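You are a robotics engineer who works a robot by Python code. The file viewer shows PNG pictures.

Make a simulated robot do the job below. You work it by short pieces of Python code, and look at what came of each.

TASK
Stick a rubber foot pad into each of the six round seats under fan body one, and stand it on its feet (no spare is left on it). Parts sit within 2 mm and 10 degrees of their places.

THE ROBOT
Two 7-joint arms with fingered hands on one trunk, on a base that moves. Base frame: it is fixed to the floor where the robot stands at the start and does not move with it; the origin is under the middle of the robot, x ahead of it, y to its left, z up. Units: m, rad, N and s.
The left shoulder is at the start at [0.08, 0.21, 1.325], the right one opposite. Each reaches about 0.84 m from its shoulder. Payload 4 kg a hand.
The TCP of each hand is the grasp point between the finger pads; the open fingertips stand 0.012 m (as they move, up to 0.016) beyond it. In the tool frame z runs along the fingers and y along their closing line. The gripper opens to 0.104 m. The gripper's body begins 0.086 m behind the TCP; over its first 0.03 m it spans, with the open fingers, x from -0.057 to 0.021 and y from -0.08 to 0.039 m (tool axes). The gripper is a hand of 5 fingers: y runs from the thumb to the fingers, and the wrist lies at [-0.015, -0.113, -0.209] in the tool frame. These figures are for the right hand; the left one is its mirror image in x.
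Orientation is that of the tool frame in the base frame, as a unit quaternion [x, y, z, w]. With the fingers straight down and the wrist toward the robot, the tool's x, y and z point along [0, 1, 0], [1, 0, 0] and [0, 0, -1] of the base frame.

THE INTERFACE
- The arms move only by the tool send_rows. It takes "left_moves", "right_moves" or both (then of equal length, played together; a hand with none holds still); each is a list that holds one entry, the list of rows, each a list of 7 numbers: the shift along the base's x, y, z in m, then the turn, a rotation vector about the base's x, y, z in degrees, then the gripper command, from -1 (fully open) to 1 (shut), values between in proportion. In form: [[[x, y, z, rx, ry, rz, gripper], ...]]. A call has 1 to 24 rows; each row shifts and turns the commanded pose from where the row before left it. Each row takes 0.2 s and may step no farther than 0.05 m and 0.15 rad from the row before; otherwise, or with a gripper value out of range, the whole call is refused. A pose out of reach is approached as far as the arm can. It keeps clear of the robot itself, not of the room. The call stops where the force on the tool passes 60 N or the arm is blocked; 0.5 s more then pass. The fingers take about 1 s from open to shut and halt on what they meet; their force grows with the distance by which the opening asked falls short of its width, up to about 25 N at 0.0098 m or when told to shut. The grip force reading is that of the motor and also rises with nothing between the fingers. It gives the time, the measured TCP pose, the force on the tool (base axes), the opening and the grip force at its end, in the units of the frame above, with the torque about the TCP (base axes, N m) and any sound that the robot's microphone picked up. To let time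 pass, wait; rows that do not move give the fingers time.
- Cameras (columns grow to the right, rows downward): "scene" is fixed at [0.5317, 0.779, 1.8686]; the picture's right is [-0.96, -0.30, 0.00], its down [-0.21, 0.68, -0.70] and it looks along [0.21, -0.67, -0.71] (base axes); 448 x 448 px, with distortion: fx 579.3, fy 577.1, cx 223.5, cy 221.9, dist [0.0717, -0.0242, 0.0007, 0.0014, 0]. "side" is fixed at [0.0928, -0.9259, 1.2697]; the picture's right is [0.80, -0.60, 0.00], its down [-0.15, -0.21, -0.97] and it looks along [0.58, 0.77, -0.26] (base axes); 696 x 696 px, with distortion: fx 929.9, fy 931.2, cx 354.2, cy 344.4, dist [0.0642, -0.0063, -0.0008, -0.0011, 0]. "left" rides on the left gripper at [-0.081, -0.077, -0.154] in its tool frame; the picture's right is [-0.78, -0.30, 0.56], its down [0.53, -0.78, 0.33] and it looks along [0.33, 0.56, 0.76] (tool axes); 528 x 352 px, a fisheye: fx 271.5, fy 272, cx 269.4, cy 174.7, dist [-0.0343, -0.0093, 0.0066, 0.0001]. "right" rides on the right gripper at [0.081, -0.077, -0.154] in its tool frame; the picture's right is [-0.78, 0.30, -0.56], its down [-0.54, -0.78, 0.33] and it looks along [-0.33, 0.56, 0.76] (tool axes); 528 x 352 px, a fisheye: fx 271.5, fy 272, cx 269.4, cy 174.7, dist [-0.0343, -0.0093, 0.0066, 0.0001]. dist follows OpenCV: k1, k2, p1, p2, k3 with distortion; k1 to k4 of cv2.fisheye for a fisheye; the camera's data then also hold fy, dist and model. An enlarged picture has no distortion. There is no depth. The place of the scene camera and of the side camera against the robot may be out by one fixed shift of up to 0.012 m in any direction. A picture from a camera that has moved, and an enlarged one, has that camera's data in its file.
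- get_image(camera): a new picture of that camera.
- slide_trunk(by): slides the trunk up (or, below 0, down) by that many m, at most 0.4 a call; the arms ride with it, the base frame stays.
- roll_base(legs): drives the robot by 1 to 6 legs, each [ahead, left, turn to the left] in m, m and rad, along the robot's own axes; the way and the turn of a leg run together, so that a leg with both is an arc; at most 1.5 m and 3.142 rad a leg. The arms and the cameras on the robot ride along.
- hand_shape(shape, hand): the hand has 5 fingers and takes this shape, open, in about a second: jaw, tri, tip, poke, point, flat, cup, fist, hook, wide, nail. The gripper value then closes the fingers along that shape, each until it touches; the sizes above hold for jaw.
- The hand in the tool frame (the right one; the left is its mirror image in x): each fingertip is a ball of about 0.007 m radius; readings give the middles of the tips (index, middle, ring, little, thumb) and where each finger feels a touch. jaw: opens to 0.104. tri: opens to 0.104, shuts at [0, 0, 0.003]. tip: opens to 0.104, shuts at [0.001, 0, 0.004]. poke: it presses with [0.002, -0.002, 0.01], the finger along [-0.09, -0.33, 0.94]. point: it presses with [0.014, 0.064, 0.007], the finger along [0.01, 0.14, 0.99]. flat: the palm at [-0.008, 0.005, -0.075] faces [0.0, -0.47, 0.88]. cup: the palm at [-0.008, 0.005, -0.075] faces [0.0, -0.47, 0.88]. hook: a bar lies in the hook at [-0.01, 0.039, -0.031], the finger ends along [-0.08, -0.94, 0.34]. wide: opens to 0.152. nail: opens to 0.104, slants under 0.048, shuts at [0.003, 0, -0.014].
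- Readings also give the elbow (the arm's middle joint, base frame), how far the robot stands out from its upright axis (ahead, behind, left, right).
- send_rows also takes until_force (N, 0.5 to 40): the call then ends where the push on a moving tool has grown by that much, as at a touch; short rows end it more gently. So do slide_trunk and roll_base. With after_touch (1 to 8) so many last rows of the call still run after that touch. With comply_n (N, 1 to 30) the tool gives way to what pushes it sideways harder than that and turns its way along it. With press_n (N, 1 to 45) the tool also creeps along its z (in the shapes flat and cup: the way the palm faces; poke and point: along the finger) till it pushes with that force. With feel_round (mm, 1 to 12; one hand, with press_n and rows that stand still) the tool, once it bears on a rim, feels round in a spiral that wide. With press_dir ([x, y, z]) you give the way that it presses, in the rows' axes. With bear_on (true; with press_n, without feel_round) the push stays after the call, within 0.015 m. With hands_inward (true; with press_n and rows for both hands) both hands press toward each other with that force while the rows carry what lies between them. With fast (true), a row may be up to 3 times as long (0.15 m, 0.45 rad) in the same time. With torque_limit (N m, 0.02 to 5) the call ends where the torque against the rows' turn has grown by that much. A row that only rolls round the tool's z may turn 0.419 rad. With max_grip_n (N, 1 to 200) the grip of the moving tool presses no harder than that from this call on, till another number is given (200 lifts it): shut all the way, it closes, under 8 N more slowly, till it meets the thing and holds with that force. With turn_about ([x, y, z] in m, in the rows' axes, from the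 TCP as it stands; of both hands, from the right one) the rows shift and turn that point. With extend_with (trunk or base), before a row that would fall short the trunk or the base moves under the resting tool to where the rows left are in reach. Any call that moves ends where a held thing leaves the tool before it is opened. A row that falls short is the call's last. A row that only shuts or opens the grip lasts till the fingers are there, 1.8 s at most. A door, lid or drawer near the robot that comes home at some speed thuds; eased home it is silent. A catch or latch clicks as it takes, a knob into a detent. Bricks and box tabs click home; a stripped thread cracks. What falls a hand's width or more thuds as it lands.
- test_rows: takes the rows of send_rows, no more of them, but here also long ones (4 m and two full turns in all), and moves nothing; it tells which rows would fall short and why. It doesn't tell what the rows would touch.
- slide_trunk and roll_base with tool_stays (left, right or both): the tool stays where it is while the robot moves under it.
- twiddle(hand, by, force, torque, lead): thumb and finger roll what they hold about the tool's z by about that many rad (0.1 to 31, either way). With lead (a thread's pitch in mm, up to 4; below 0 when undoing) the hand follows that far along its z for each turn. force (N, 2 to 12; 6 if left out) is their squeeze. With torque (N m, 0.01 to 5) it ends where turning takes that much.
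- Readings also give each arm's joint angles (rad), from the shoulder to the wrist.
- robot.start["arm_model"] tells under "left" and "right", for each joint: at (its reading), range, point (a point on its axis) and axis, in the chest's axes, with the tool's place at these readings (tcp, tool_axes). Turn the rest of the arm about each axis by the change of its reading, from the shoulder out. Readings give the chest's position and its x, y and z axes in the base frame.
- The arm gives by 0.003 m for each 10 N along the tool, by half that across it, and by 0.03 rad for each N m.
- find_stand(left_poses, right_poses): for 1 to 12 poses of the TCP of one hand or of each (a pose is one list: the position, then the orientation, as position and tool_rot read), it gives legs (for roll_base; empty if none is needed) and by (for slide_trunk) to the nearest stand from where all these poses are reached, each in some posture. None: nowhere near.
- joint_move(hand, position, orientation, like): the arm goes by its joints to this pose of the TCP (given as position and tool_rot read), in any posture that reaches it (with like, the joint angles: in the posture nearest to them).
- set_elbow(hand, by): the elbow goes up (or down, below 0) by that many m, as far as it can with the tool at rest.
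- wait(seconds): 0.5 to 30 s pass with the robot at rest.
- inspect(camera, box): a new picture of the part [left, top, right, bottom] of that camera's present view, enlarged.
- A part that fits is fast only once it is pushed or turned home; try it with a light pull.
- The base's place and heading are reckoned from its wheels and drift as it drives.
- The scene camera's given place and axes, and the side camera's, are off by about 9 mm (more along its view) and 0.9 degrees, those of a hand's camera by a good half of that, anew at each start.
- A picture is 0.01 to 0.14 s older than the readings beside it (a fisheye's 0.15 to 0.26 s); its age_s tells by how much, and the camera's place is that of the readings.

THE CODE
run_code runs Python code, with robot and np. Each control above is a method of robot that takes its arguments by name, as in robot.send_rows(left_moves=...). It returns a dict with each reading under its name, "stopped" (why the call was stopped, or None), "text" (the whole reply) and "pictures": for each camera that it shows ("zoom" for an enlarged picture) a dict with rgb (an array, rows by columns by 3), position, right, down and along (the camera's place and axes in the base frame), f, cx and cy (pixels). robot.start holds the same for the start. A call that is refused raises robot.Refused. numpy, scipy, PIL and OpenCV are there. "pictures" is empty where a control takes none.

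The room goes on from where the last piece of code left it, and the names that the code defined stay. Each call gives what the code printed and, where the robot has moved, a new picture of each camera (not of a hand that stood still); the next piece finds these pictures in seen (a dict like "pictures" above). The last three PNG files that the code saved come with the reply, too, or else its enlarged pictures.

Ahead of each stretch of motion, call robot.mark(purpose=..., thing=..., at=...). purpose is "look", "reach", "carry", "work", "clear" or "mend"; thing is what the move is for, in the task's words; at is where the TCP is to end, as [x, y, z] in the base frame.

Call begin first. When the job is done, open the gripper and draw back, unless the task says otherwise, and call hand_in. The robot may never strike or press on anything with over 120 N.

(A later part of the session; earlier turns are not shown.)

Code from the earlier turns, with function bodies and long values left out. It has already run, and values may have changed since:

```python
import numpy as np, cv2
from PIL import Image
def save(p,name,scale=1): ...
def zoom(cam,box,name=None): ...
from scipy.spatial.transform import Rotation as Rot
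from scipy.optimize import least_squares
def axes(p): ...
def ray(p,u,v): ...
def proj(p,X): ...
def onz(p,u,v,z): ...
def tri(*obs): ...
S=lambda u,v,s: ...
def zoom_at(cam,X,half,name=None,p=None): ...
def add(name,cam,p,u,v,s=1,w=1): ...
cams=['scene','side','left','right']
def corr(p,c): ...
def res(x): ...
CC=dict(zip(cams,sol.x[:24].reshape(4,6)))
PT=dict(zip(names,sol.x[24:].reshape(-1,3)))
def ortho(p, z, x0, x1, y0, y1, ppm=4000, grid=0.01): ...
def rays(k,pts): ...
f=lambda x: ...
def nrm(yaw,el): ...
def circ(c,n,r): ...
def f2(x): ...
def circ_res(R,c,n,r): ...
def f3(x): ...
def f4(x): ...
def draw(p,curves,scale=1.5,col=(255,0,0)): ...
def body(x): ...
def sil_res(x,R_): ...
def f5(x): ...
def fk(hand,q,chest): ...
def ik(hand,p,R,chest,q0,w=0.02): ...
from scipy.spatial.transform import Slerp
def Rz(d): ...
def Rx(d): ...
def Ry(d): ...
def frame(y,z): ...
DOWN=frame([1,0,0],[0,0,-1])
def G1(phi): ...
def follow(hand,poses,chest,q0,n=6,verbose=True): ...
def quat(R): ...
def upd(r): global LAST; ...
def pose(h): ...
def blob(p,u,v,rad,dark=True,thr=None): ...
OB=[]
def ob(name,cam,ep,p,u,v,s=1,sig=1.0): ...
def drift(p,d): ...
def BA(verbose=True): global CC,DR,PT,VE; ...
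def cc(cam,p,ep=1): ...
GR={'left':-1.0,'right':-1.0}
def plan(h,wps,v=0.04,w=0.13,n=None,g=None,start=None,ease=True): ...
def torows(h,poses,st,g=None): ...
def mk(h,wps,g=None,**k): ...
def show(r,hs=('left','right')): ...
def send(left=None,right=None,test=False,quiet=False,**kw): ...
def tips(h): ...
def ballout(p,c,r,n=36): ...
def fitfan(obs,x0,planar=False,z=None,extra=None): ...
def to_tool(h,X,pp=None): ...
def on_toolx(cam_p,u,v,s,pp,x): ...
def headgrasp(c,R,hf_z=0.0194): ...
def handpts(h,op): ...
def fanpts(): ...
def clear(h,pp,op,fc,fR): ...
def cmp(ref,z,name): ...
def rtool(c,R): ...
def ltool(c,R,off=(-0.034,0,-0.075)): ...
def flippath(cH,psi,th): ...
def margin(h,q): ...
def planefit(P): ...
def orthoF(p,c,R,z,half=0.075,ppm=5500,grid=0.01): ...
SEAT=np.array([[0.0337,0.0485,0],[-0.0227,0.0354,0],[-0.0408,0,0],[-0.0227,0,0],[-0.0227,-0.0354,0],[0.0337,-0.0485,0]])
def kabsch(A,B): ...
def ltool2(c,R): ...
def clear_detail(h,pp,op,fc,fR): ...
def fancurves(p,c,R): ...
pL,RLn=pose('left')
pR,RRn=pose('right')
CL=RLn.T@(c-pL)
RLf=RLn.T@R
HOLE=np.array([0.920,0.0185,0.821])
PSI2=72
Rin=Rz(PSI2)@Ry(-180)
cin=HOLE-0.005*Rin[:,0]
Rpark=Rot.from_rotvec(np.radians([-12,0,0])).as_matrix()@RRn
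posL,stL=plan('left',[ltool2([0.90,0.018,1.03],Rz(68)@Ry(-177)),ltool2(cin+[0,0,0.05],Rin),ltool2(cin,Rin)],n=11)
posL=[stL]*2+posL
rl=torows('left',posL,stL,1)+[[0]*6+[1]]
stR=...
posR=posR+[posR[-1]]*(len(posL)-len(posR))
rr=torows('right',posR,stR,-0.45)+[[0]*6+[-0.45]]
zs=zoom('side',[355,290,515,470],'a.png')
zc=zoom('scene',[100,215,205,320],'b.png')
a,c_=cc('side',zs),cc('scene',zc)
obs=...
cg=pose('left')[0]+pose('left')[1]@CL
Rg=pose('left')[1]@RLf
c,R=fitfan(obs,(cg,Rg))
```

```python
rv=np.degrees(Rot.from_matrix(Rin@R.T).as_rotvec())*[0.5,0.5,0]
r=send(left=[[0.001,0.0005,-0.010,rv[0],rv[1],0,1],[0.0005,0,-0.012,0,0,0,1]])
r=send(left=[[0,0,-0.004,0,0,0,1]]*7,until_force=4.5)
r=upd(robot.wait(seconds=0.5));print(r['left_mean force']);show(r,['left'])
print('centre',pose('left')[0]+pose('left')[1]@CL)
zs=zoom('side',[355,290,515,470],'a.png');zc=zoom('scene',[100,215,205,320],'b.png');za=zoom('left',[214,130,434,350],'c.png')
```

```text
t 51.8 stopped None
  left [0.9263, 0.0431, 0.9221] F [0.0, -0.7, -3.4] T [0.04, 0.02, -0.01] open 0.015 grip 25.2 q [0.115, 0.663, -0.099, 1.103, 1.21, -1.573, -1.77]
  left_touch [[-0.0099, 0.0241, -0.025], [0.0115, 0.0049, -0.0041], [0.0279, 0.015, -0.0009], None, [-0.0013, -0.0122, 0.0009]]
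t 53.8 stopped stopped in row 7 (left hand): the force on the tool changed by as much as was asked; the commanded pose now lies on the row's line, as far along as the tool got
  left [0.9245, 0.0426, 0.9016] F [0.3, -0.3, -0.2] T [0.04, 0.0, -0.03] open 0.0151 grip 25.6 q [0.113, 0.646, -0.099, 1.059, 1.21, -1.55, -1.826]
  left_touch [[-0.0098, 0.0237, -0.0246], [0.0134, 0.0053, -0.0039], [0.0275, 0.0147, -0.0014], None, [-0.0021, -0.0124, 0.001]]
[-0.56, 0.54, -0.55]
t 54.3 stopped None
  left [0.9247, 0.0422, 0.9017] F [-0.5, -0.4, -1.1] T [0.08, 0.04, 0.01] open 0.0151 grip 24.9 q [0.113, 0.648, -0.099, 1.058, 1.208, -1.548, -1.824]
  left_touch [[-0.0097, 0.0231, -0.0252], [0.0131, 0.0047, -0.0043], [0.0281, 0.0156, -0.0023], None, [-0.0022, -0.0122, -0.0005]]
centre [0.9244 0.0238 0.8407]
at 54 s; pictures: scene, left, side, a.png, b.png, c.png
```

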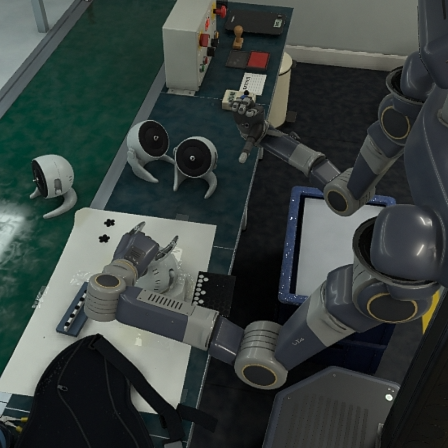

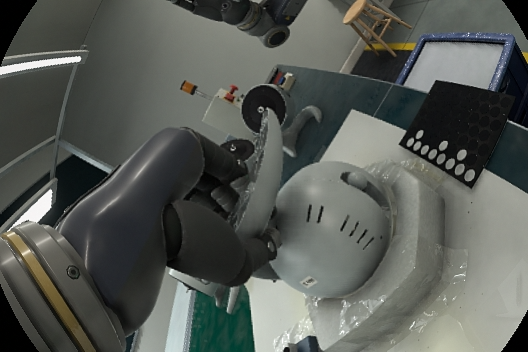

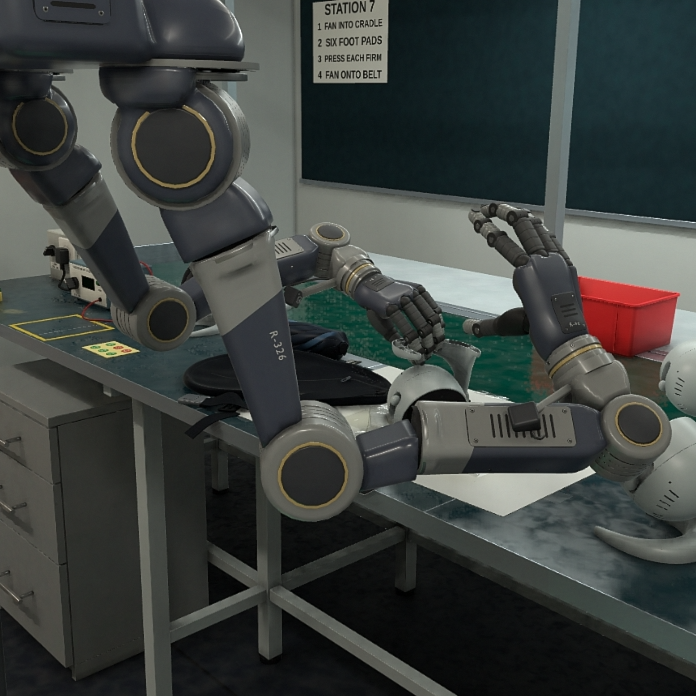

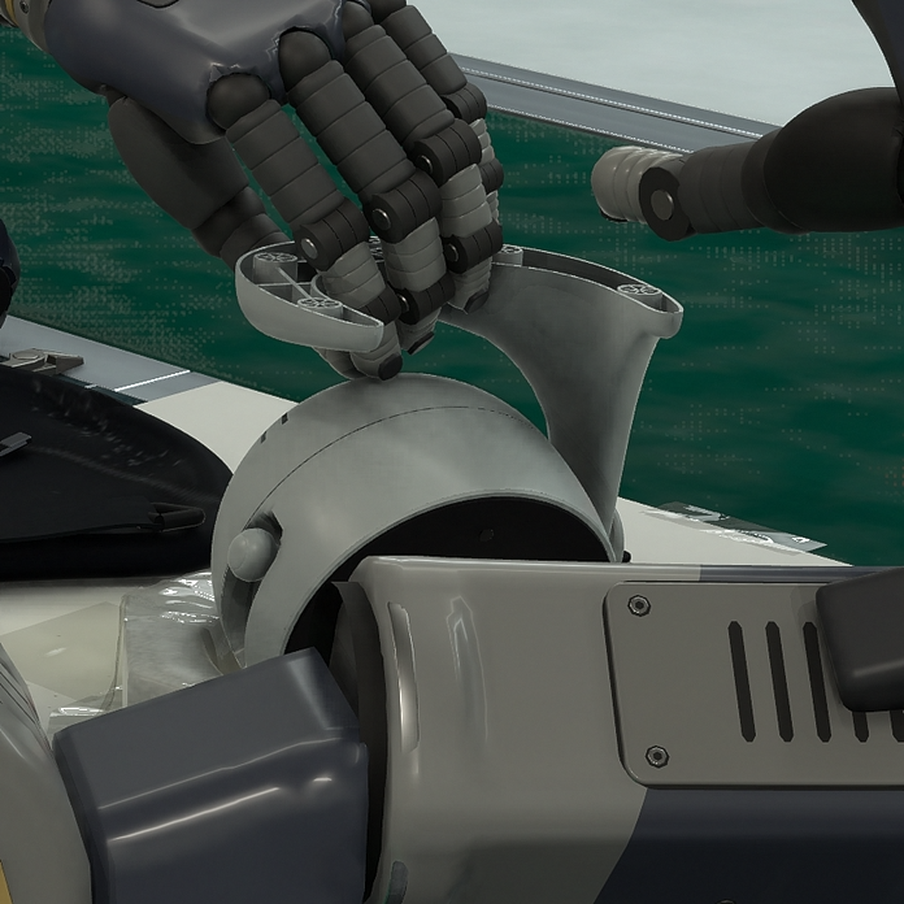

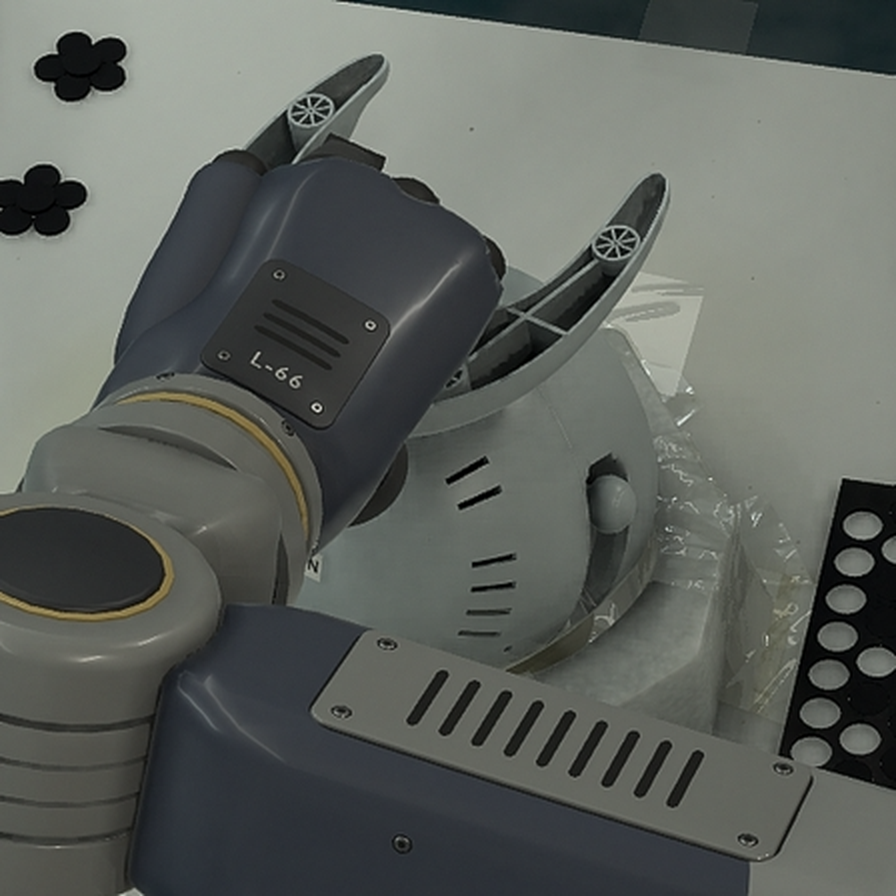

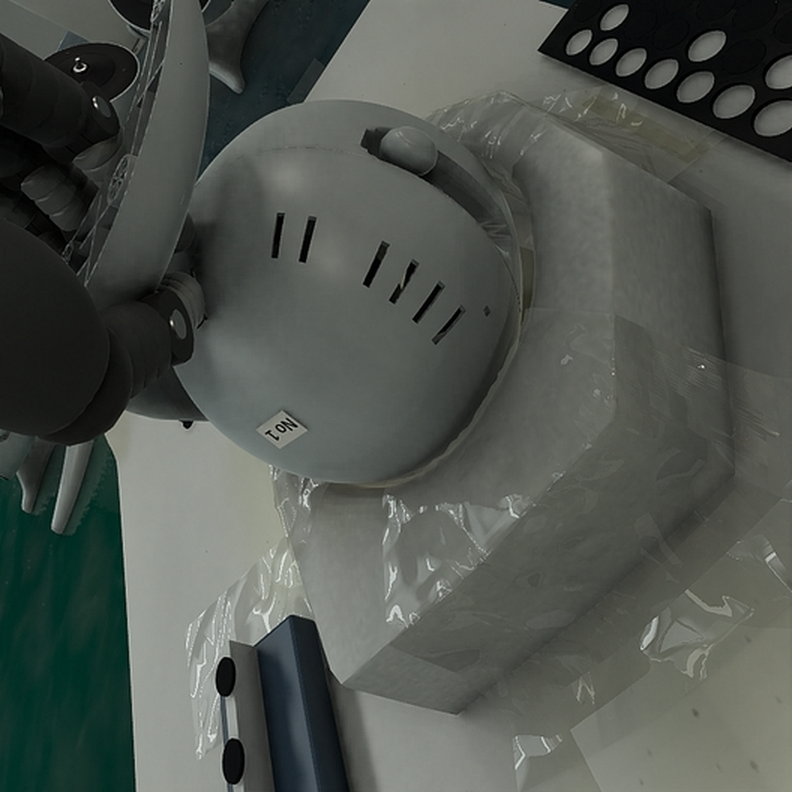

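```python
a,c_=cc('side',zs),cc('scene',zc)
print(tri((a,*S(318,302,1.3)),(c_,*S(616,243,2))),tri((a,*S(637,290,1.3)),(c_,*S(311,109,2))))
r=send(left=[[0,0,-0.0015,0,0,0,1]]*2+[[0]*6+[1]]*3);print(r['left_mean force'])
zs0=zoom('side',[375,320,495,400]);REGRIP=pose('left');print(r['left_fingertips'])
robot.mark(purpose='clear',thing='fan body one',at=[0.95,0.1,1.0])
r=send(left=[[0,0,0.0015,0,0,0,0.45]]+[[0]*6+[0.45]]*3);print(r['left_mean force'],r['left_fingertips'])
zs=zoom('side',[375,320,495,400],'a.png');cmp(zs0,zs,'b.png')
```

```text
(array([0.8716, 0.0025, 0.9319]), [4.596869611526022e-05, 4.5968696115184455e-05]) (array([ 0.9662, -0.0227,  0.9264]), [0.00025220062374869354, 0.00025220062374881866])
t 55.4 stopped None
  left [0.925, 0.043, 0.9014] F [-0.9, 1.8, 4.4] T [0.01, 0.17, -0.03] open 0.0152 grip 24.9 q [0.113, 0.649, -0.098, 1.047, 1.211, -1.548, -1.831]
  left_touch [[-0.0103, 0.0227, -0.0243], [0.0134, 0.0046, -0.0042], [0.0274, 0.0146, -0.0026], None, [-0.0021, -0.0126, 0.0004]]
[-1.27, 1.51, 4.38]
[[-0.0053, 0.0102, 0.0021], [0.0107, 0.0051, 0.0015], [0.0263, 0.0161, -0.0008], [0.0429, 0.0102, -0.0118], [-0.0001, -0.009, -0.0003]]
t 56.7 stopped None
  left [0.926, 0.0417, 0.9007] F [-0.9, 0.7, 0.0] T [0.03, 0.01, 0.0] open 0.0301 grip 0.1 q [0.112, 0.648, -0.099, 1.051, 1.21, -1.545, -1.831]
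  left_touch [None, None, None, None, [-0.0039, -0.0244, 0.0103]]
[-0.18, 0.76, 1.59] [[-0.0059, 0.0209, 0.0035], [0.0104, 0.0207, 0.0034], [0.0281, 0.0215, 0.0], [0.0432, 0.0242, -0.0119], [-0.0012, -0.028, 0.0043]]
at 57 s; pictures: scene, left, side, a.png, b.png
```

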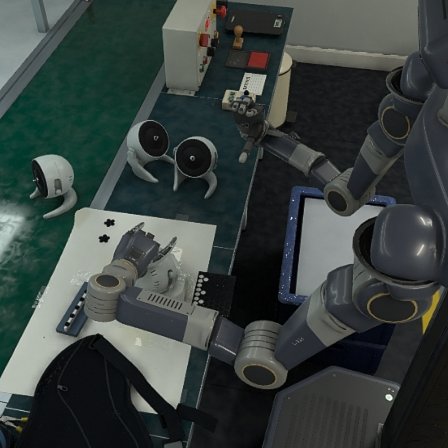

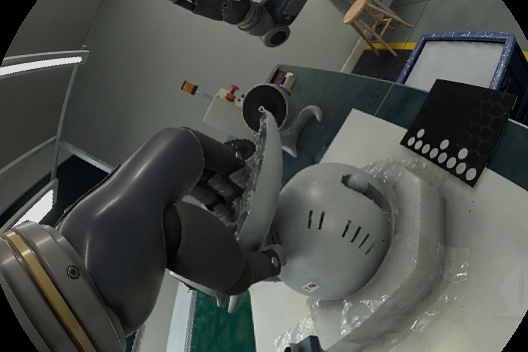

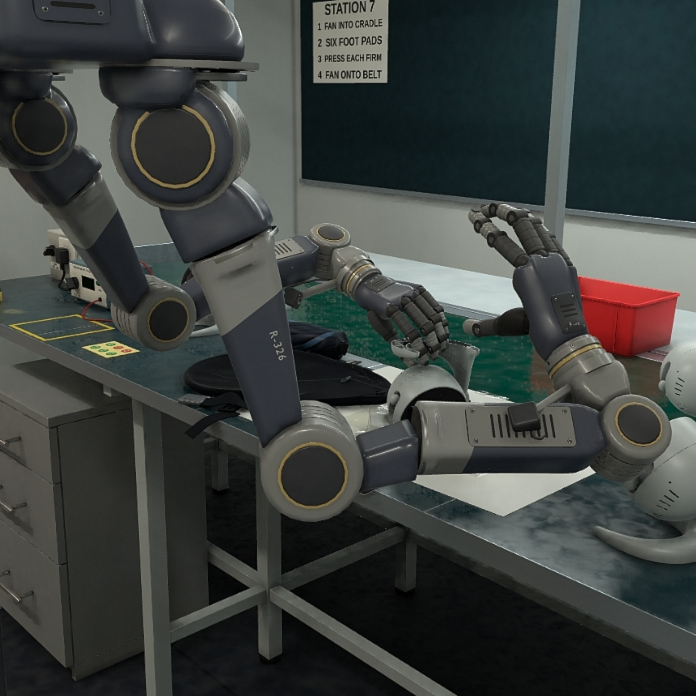

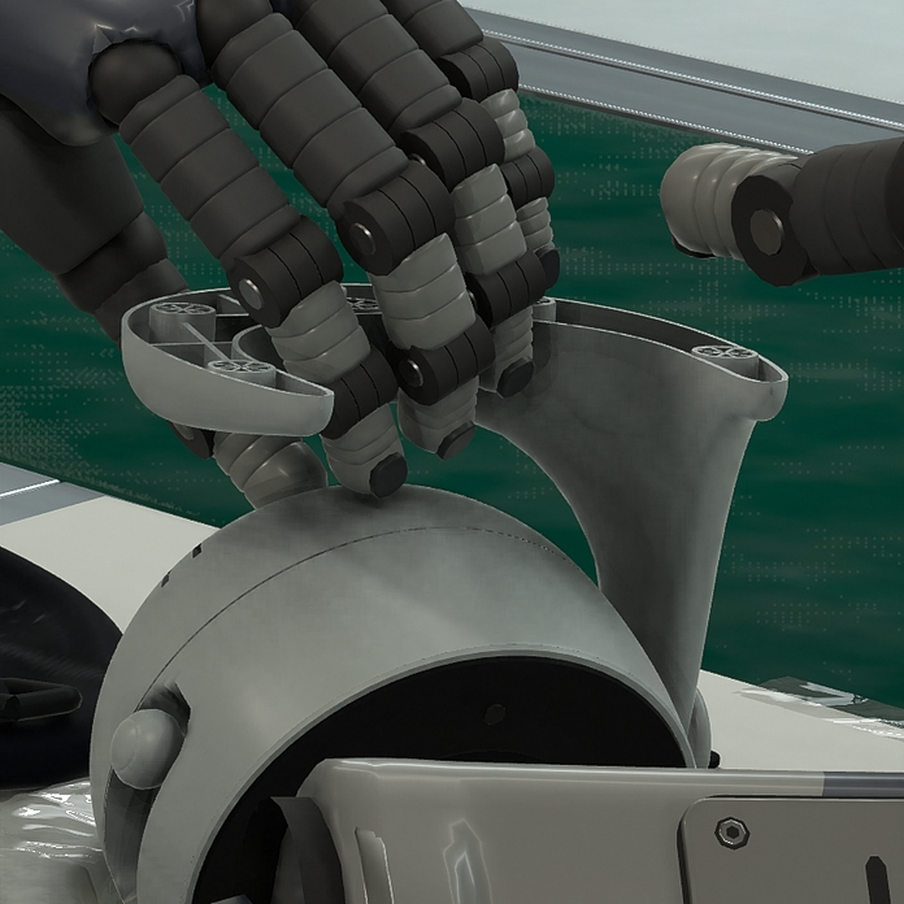

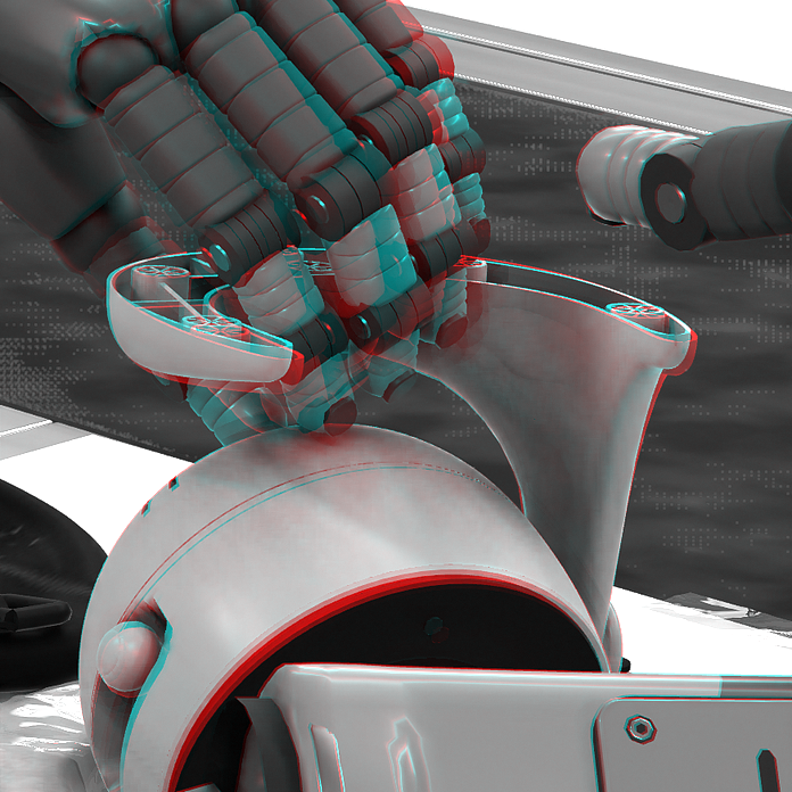

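```python
pL,RLn=pose('left');zt=RLn[:,2]
cg=pL+RLn@CL;Rg=RLn@RLf
RP=Rz(-10)@DOWN;sl=Slerp([0,1],Rot.from_matrix([RLn,RP]))
hov=np.array([1.01,0.13,0.985])
r=send(left=[[0,0,0.003,0,0,0,-0.2]],quiet=True)
pL,RLn=pose('left')
posL,stL=plan('left',[(pL-zt*0.03,RLn),(pL-zt*0.065+[0.005,0.005,0.01],sl(0.1).as_matrix()),(np.array([0.965,0.11,1.0]),sl(0.6).as_matrix()),(hov,RP)],w=0.13,v=0.025)
print(np.round([clear('left',q,0.062,cg,Rg) for q in posL],3))
r=send(left=torows('left',posL,stL,-0.2))
robot.mark(purpose='reach',thing='rubber foot pad',at=[1.0527,0.1853,0.80])
r=upd(robot.hand_shape(shape='nail',hand='left'));print(r['left_fingertips'],r['left_opening'])
zs=zoom('side',[375,320,495,400],'a.png')
```

```text
[0.005 0.011 0.026 0.04  0.047 0.053 0.058 0.064 0.07  0.075 0.081 0.087
 0.089 0.089 0.089 0.088]
t 61.7 stopped None
  left [1.0107, 0.13, 0.9835] F [0.6, -0.8, 0.6] T [0.01, -0.01, 0.04] open 0.0624 grip 0.0 q [-0.03, 0.869, -0.131, 1.272, 0.117, -1.482, 0.003]
[[0.0, 0.0575, 0.0025], [0.0086, -0.0034, -0.0426], [0.0249, -0.0074, -0.0528], [0.0363, -0.0094, -0.057], [0.0002, -0.0593, 0.0018]] 0.0967
at 63 s; pictures: scene, left, side, a.png
```

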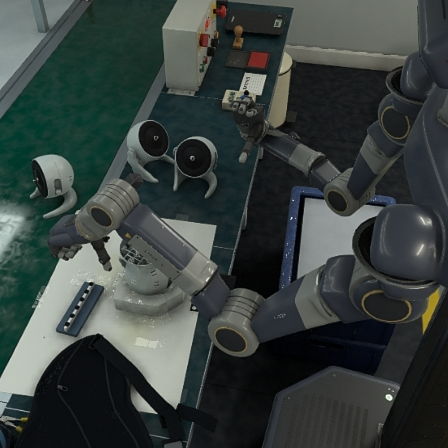

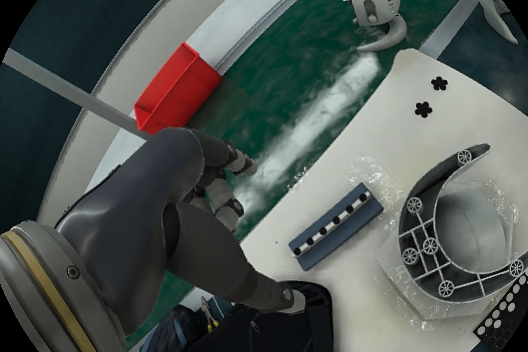

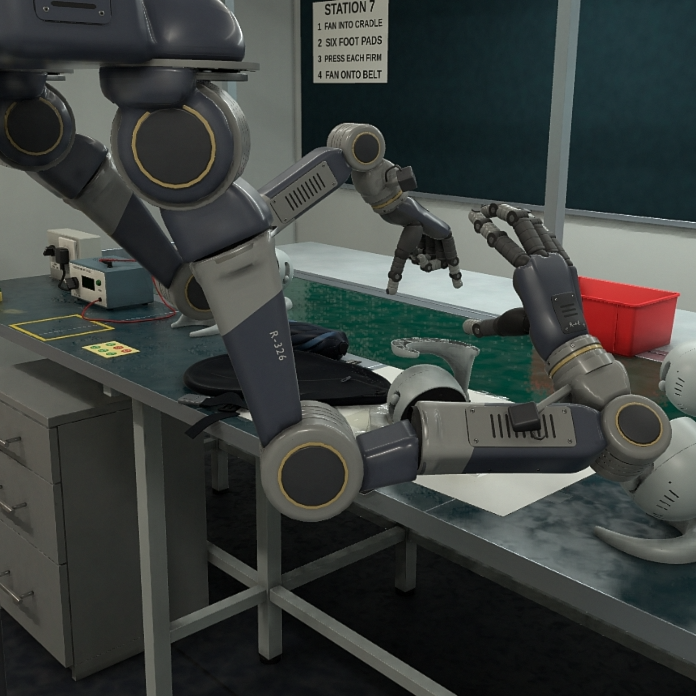

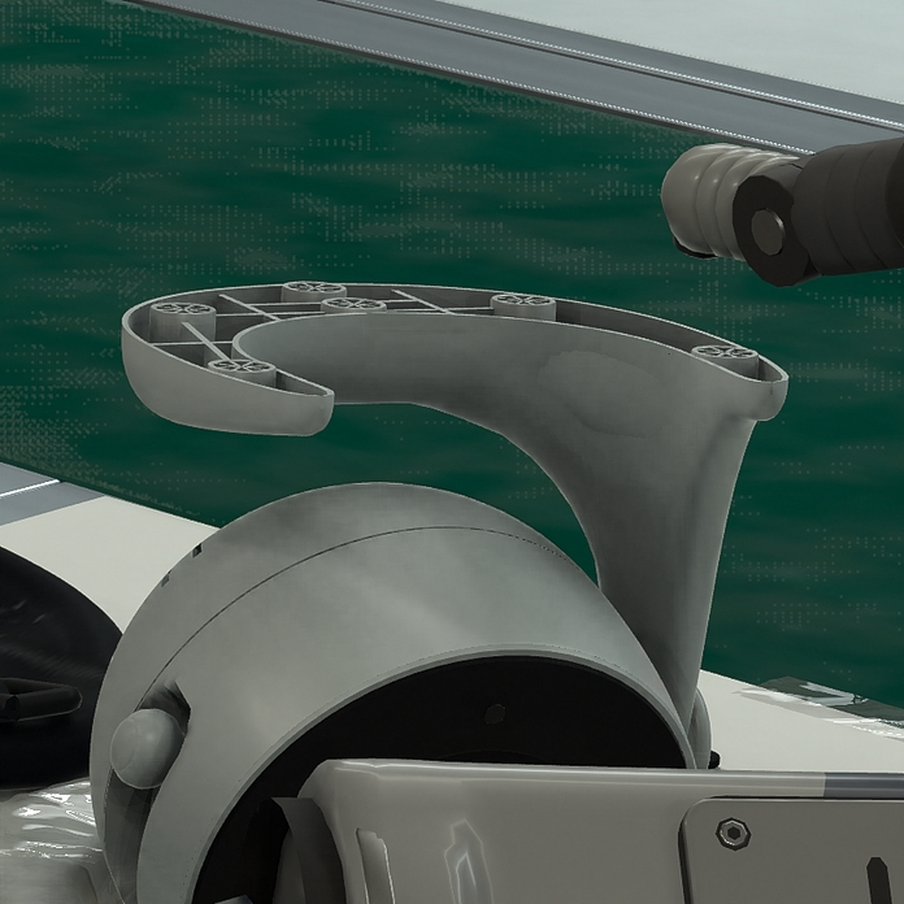

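```python
GR['left']=-1
l2_foot=zoom('left',[392,165,528,301],'a.png');l2_rail=zoom('left',[290,180,380,270],'b.png');l2_tip=zoom('left',[420,115,508,203],'c.png');zs_foot=zs
print(pose('left'))
```

```text
(array([1.0105, 0.1301, 0.9838]), array([[ 0.1776,  0.9841,  0.0044],
       [ 0.9841, -0.1776,  0.001 ],
       [ 0.0018,  0.0041, -1.    ]]))
at 66 s; pictures: a.png, b.png, c.png
```

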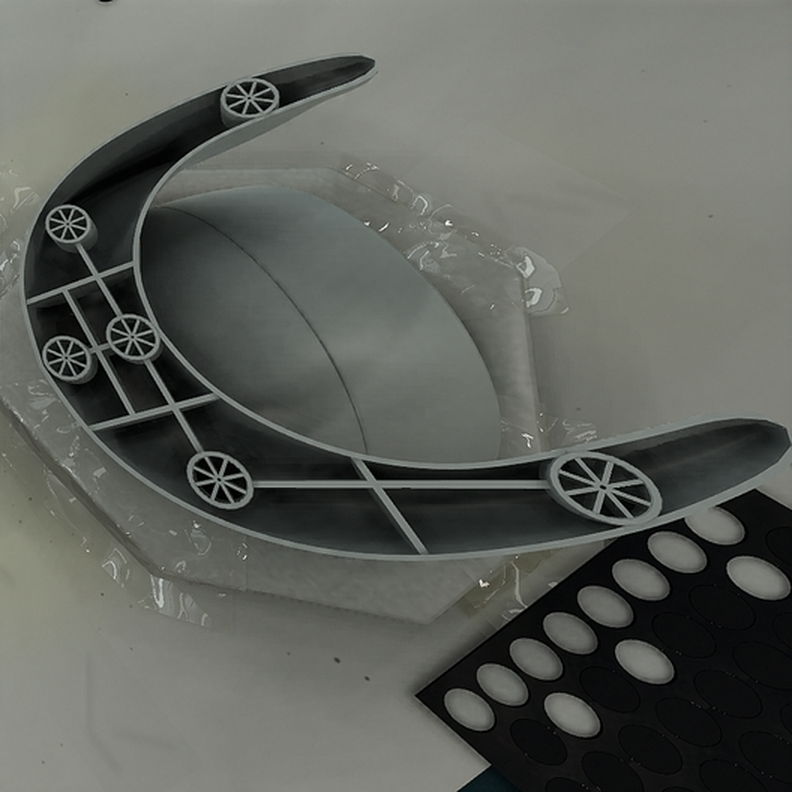

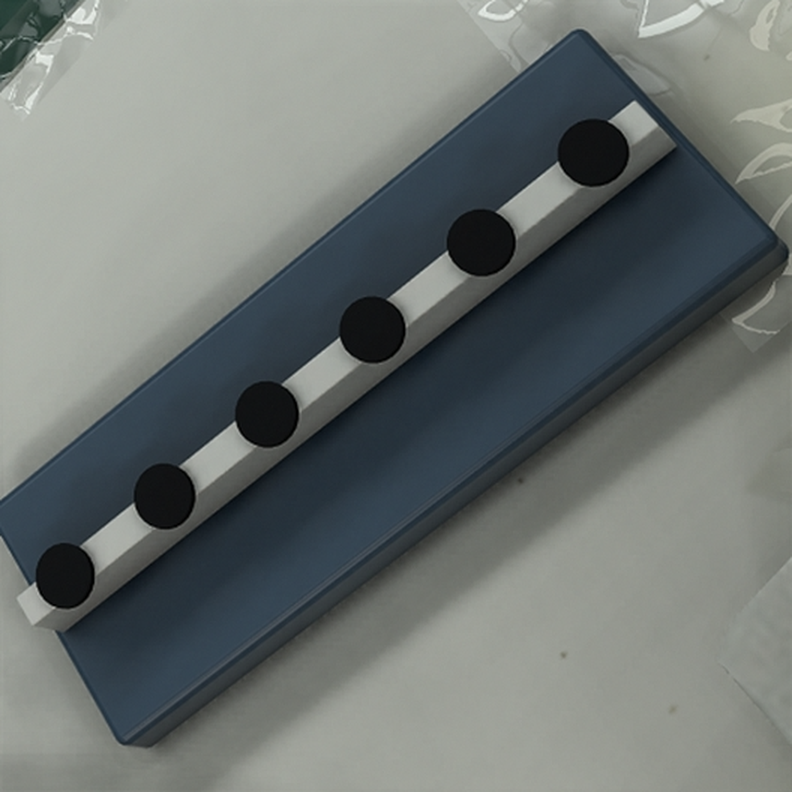

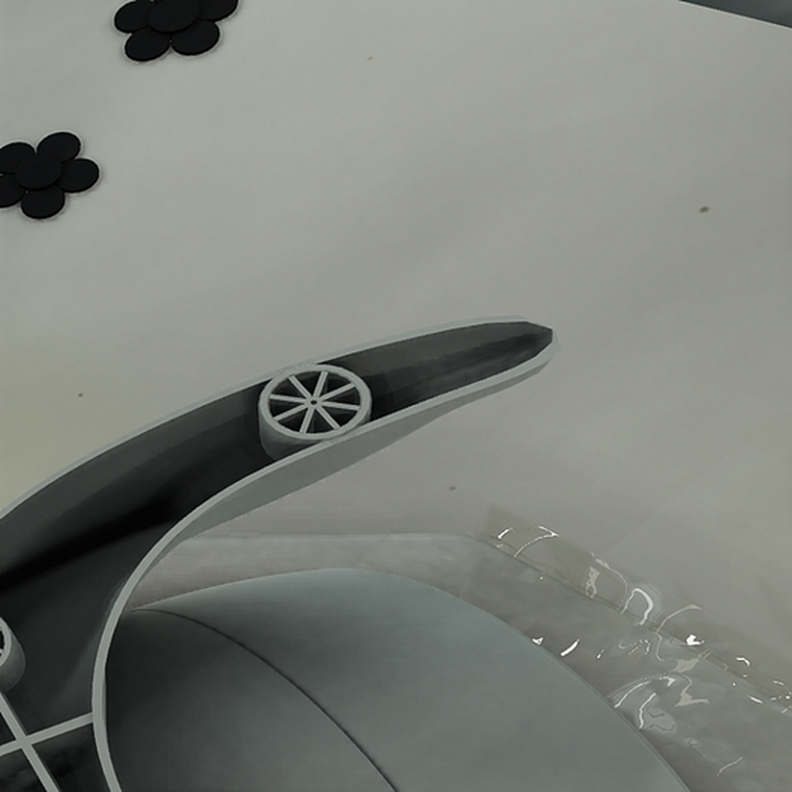

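```python
r=upd(robot.wait(seconds=0.5));print(r['left_fingertips'],r['left_opening'],r['left_position'])
zs_t=zoom('side',[370,205,486,321]);zc_t=zoom('scene',[45,215,165,335]);zl_t=zoom('left',[170,130,360,320])
for nm,cam,z,s in[('a.png','side',zs_t,1.3),('b.png','scene',zc_t,2),('c.png','left',zl_t,1.5)]:
    p=cc(cam,z);Image.fromarray(draw(p,[ballout(p,t,0.007,20) for t in tips('left')[[0,4]]],s)).save(nm);print((proj(p,tips('left')[[0,4]])+.5)*s-.5)
```

```text
[[-0.0003, 0.0589, 0.0031], [0.0093, -0.0039, -0.0472], [0.0249, -0.0075, -0.0549], [0.0368, -0.0086, -0.0617], [-0.0002, -0.0585, 0.0008]] 0.0965 [1.0106, 0.1301, 0.9838]
[[681.9387 619.2213]
 [167.5424 658.021 ]]
[[109.3361 238.8269]
 [464.3532 386.7307]]
[[341.1161 138.0155]
 [515.21   683.8713]]
at 68 s; pictures: scene, side, a.png, b.png, c.png
```

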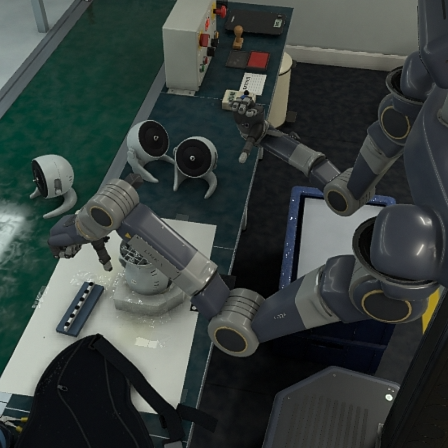

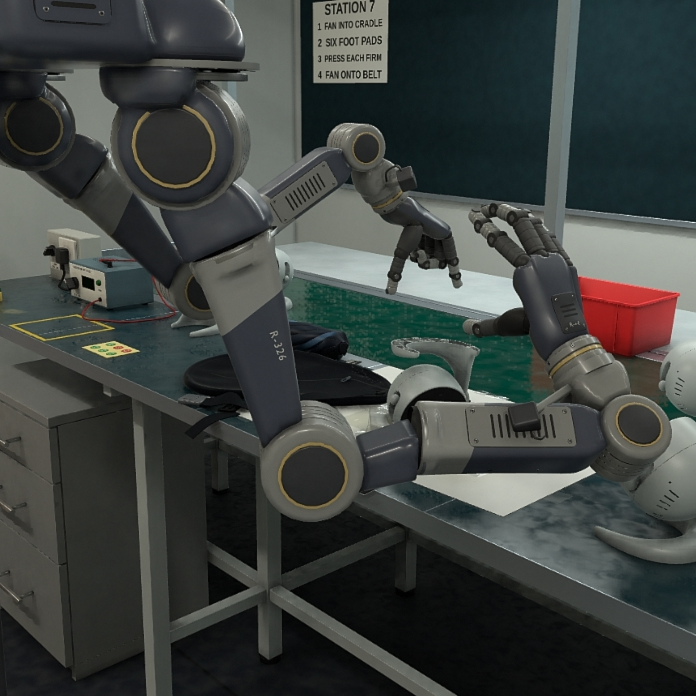

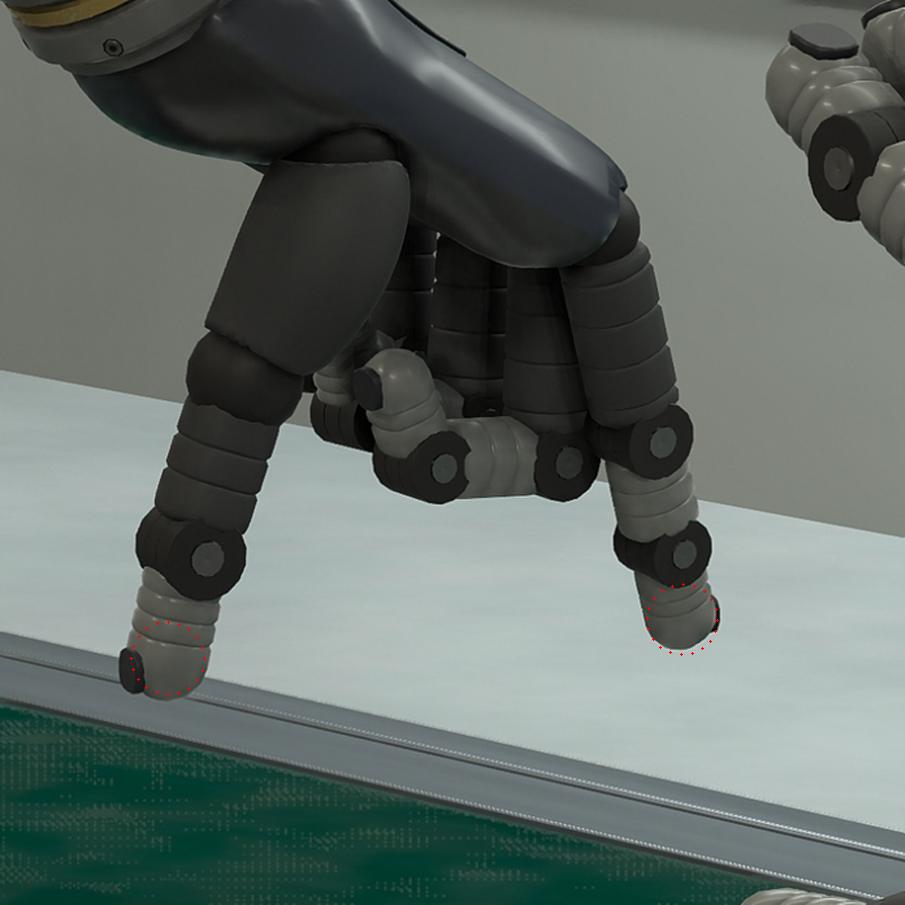

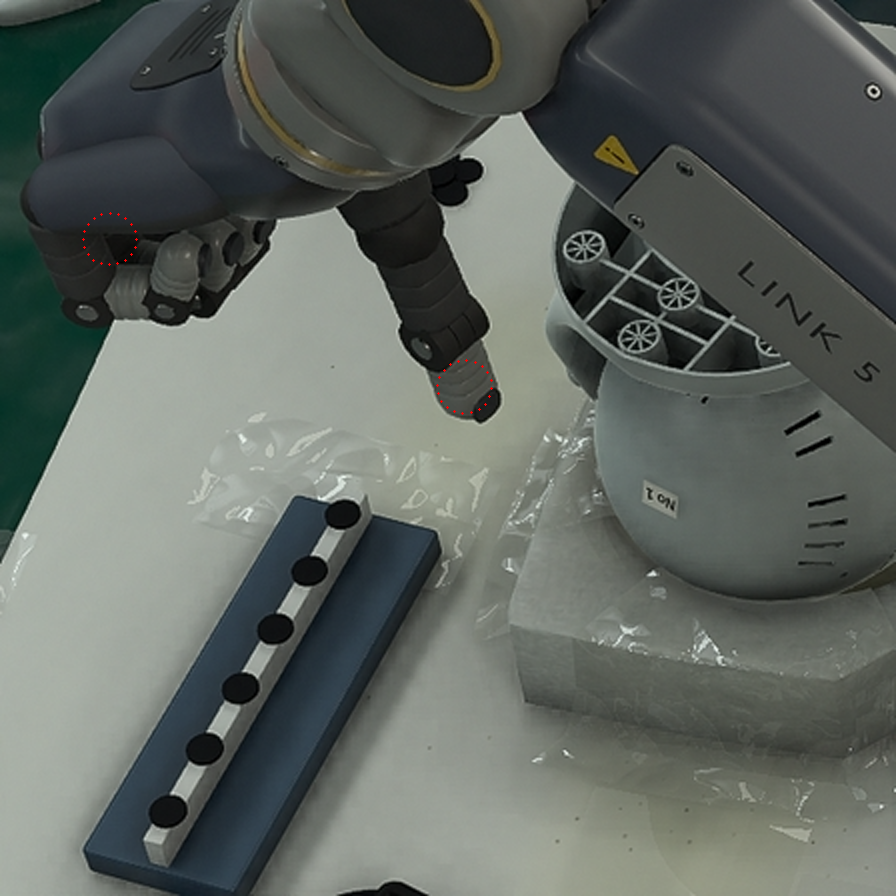

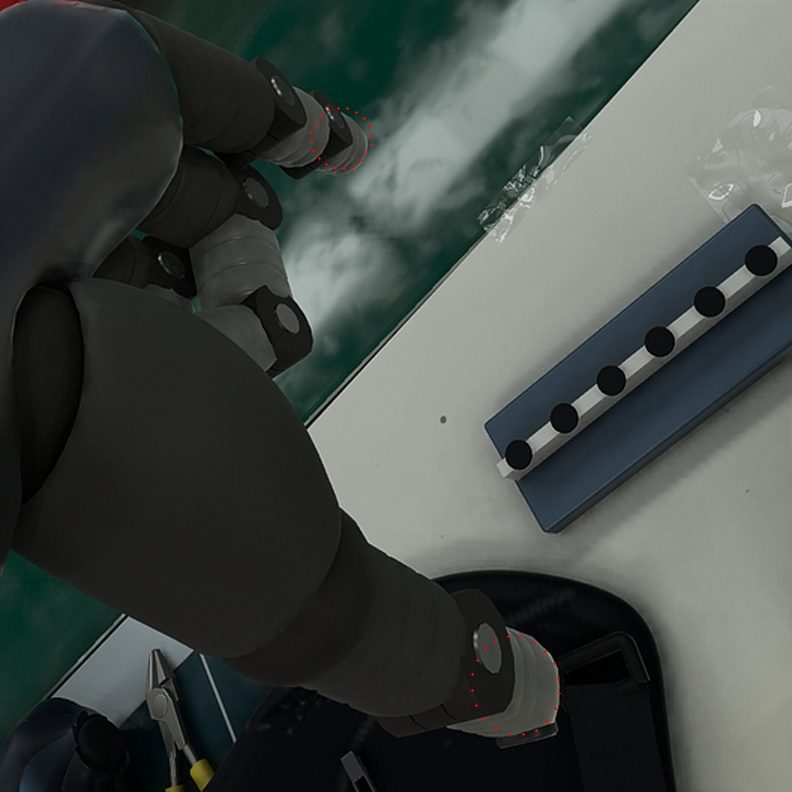

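```python
l2p=[(593,152),(481,242),(372,329),(267,413),(164,495),(65,575)]
for i in range(6):
    u,v=S(*l2p[i],1.5);b=blob(l2_rail,u,v,28);OB.append((f'pad{i}','left',2,l2_rail,b[0],b[1],0.6))
    if i==2: print('pad area',b[2],'dia',2*np.sqrt(b[2]/np.pi)/l2_rail['f']*((PT['pad2']-l2_rail['position'])@l2_rail['along']))
ls=[(604,487),(220,480),(66,358),(133,338),(68,224),(249,98)];ss=[(241,367),(183,309),(314,288),(354,305),(524,301),(724,353)]
for i in range(6):
    ob(f'seat{i}','left',2,l2_foot,*ls[i],1.5,0.8);ob(f'seat{i}','side',0,zs_foot,*ss[i],1.3,1.0)
ob('seat5','left',2,l2_tip,313,402,1.5,0.8)
for i,uv in[(2,(639,337)),(3,(679,294)),(4,(585,246))]: ob(f'seat{i}','scene',0,zc_t,*uv,2,0.8)
ob('D','left',2,l2_foot,415,695,1.5);ob('speck','left',2,l2_foot,337,660,1.5)
KN={}
tl=tips('left');KN['kI']=tl[0];KN['kT']=tl[4]
ob('kI','side',0,zs_t,679,615,1.3,1.5);ob('kT','side',0,zs_t,166,658,1.3,1.5);ob('kT','scene',0,zc_t,466,389,2,1.5);ob('kI','left',2,zl_t,338,145,1.5,2);ob('kT','left',2,zl_t,518,682,1.5,2)
PT.update(KN)
def BA(verbose=True):
    global CC,PT,DR,VE
    names=sorted({o[0] for o in OB});views=sorted({(o[1],o[2]) for o in OB if o[1] in('left','right')})
    X0=np.array([PT[n] if n in PT else tri(*[(cc(o[1],o[3],o[2]),o[4],o[5]) for o in OB if o[0]==n])[0] for n in names])
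    groups={}
    for o in OB: groups.setdefault((o[1],o[2],id(o[3])),[]).append(o)
    G=[(cam,ep,g[0][3],[names.index(o[0]) for o in g],np.array([[o[4],o[5]] for o in g]),np.array([[o[6]] for o in g])) for (cam,ep,_),g in groups.items()]
    nv=len(views)
    def res(x):
        C=x[:24].reshape(4,6);d=x[24:27];E=x[27:27+6*nv].reshape(-1,6);X=x[27+6*nv:].reshape(-1,3);r=[]
        for cam,ep,p,idx,uv,sg in G:
            c=C[cams.index(cam)]
            if cam in('left','right'): c=c+E[views.index((cam,ep))]
            p=corr(p,c)
            if ep==0 or cam in('scene','side'): p=drift(p,d)
            r.append(((proj(p,X[idx])-uv)/sg).ravel())
        for i in range(4):
            st,sr=((0.008,0.009) if i<2 else (0.003,0.005))
            r+=[C[i,:3]/st,C[i,3:]/sr]
        r+=[d/[0.01,0.01,0.01],(E/([0.0006]*3+[0.0015]*3)).ravel()]
        for k,v in KN.items(): r.append((X[names.index(k)]-v)/0.0008)
        return np.concatenate(r)
    x0=np.r_[np.array([CC[c] for c in cams]).ravel(),DR,np.zeros(6*nv),X0.ravel()]
    s=least_squares(res,x0,x_scale=0.01,loss='soft_l1',f_scale=2)
    CC=dict(zip(cams,s.x[:24].reshape(4,6)));DR=s.x[24:27];VE=dict(zip(views,s.x[27:27+6*nv].reshape(-1,6)));PT=dict(zip(names,s.x[27+6*nv:].reshape(-1,3)))
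    if verbose:
        print('rms',np.sqrt(np.mean(s.fun[:2*len(OB)]**2)),'drift',DR)
        for D in (CC,VE):
            for k,v in D.items():print(k,v)
        for k,v in PT.items():
            if k[:3] in('pad','sea','pap','spe'):print(k,v)
        for k,v in KN.items():print(k,PT[k]-v)
BA()
SW=np.array([PT[f'seat{i}'] for i in range(6)]);oS,RS=kabsch(SEAT,SW);print(oS,RS,(SW-oS)@RS-SEAT)
```

```text
pad area 1490 dia 0.010822437821972843
rms 0.3462756114269031 drift [-0.004  -0.0025 -0.0021]
scene [-0.0014  0.0026  0.0019 -0.004   0.0094 -0.0023]
side [-0.0039  0.0067 -0.0014  0.0004  0.0012 -0.0083]
left [ 0.0022 -0.0016  0.0003  0.0011  0.0021 -0.0019]
right [ 0.0011 -0.0021 -0.0025  0.004  -0.0059  0.0012]
('left', 0) [-0.0002 -0.0005 -0.      0.0005  0.     -0.0016]
('left', 1) [ 0.0003  0.0006  0.0004 -0.0011  0.0001  0.0007]
('left', 2) [ 0.     -0.0001 -0.0004  0.0006  0.0001  0.0005]
('right', 0) [-0.0002  0.0003 -0.0002 -0.0008 -0.001  -0.    ]
('right', 1) [ 0.0003 -0.0004  0.0001  0.0012  0.0005  0.0001]
pad0 [1.0526 0.0707 0.8059]
pad1 [1.0527 0.0936 0.806 ]
pad2 [1.0527 0.1166 0.8061]
pad3 [1.0528 0.1395 0.8061]
pad4 [1.0528 0.1625 0.8062]
pad5 [1.0529 0.1854 0.8063]
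paper [ 0.8408 -0.217   0.7805]
seat0 [0.8744 0.0077 0.9319]
seat1 [0.9027 0.0586 0.9275]
seat2 [0.9421 0.0666 0.924 ]
seat3 [0.9371 0.0492 0.9252]
seat4 [0.9713 0.0387 0.9231]
seat5 [ 0.9687 -0.0194  0.926 ]
speck [0.8321 0.0702 0.7812]
kI [-0.0001  0.0003  0.0003]
kT [ 0.0001 -0.0003 -0.0004]
[0.9308 0.0269 0.9267] [[-0.2726 -0.9591 -0.0766]
 [-0.9599  0.2765 -0.0458]
 [ 0.0651  0.061  -0.996 ]] [[ 0.0005  0.0007  0.    ]
 [-0.      0.0004 -0.0001]
 [-0.0005 -0.      0.    ]
 [-0.0005  0.0001  0.0001]
 [ 0.0002 -0.0004  0.    ]
 [ 0.0004 -0.0007 -0.    ]]
at 68 s; pictures: none, as the robot has not moved
```

```python
SEAT=np.array([[0.0341,0.049,0],[-0.0227,0.0357,0],[-0.0412,0,0],[-0.0231,0,0],[-0.0227,-0.0357,0],[0.0341,-0.049,0]])
RP=Rz(-15)@DOWN
PAD=[PT[f'pad{i}'].copy() for i in range(6)]
Z=lambda g,n=1:[[0,0,0,0,0,0,g]]*n
tgt=PAD[5]+[0,0,0.010]
robot.mark(purpose='reach',thing='rubber foot pad',at=list(PAD[5]))
rows=mk('left',[(tgt+[-0.005,-0.005,0.06],RP),(tgt,RP)],n=8,g=[-0.5,0,0.3,0.58,0.58,0.58,0.58,0.58])+Z(0.58)
r=send(left=rows);print(r['left_fingertips'],pose('left')[0]-tgt)
def lookL(X,hl=26,hc=22,hs=None):
    out={}
    for nm,cam,hh,s in[('a.png','left',hl,1.5),('b.png','scene',hc,2),('c.png','side',hs,1.3)]:
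        if hh is None: continue
        p=cc(cam,robot.get_image(camera=cam)['pictures'][cam]);out[cam]=zoom_at(cam,X,hh,nm,p)
    return out
zz=lookL(tgt,32,30,50)
```

```text
t 71.2 stopped None
  left [1.053, 0.1859, 0.819] F [-0.3, 0.4, 0.1] T [-0.02, -0.01, 0.02] open 0.0224 grip 0.1 q [0.068, 0.81, -0.091, 0.78, 0.257, -0.97, -0.316]
[[-0.0015, 0.0184, -0.0143], [0.0079, -0.0033, -0.0475], [0.0249, -0.0075, -0.0549], [0.0368, -0.0086, -0.0617], [-0.0017, -0.0195, -0.0146]] [0.0001 0.0005 0.0027]
at 71 s; pictures: scene, left, side, a.png, b.png, c.png
```

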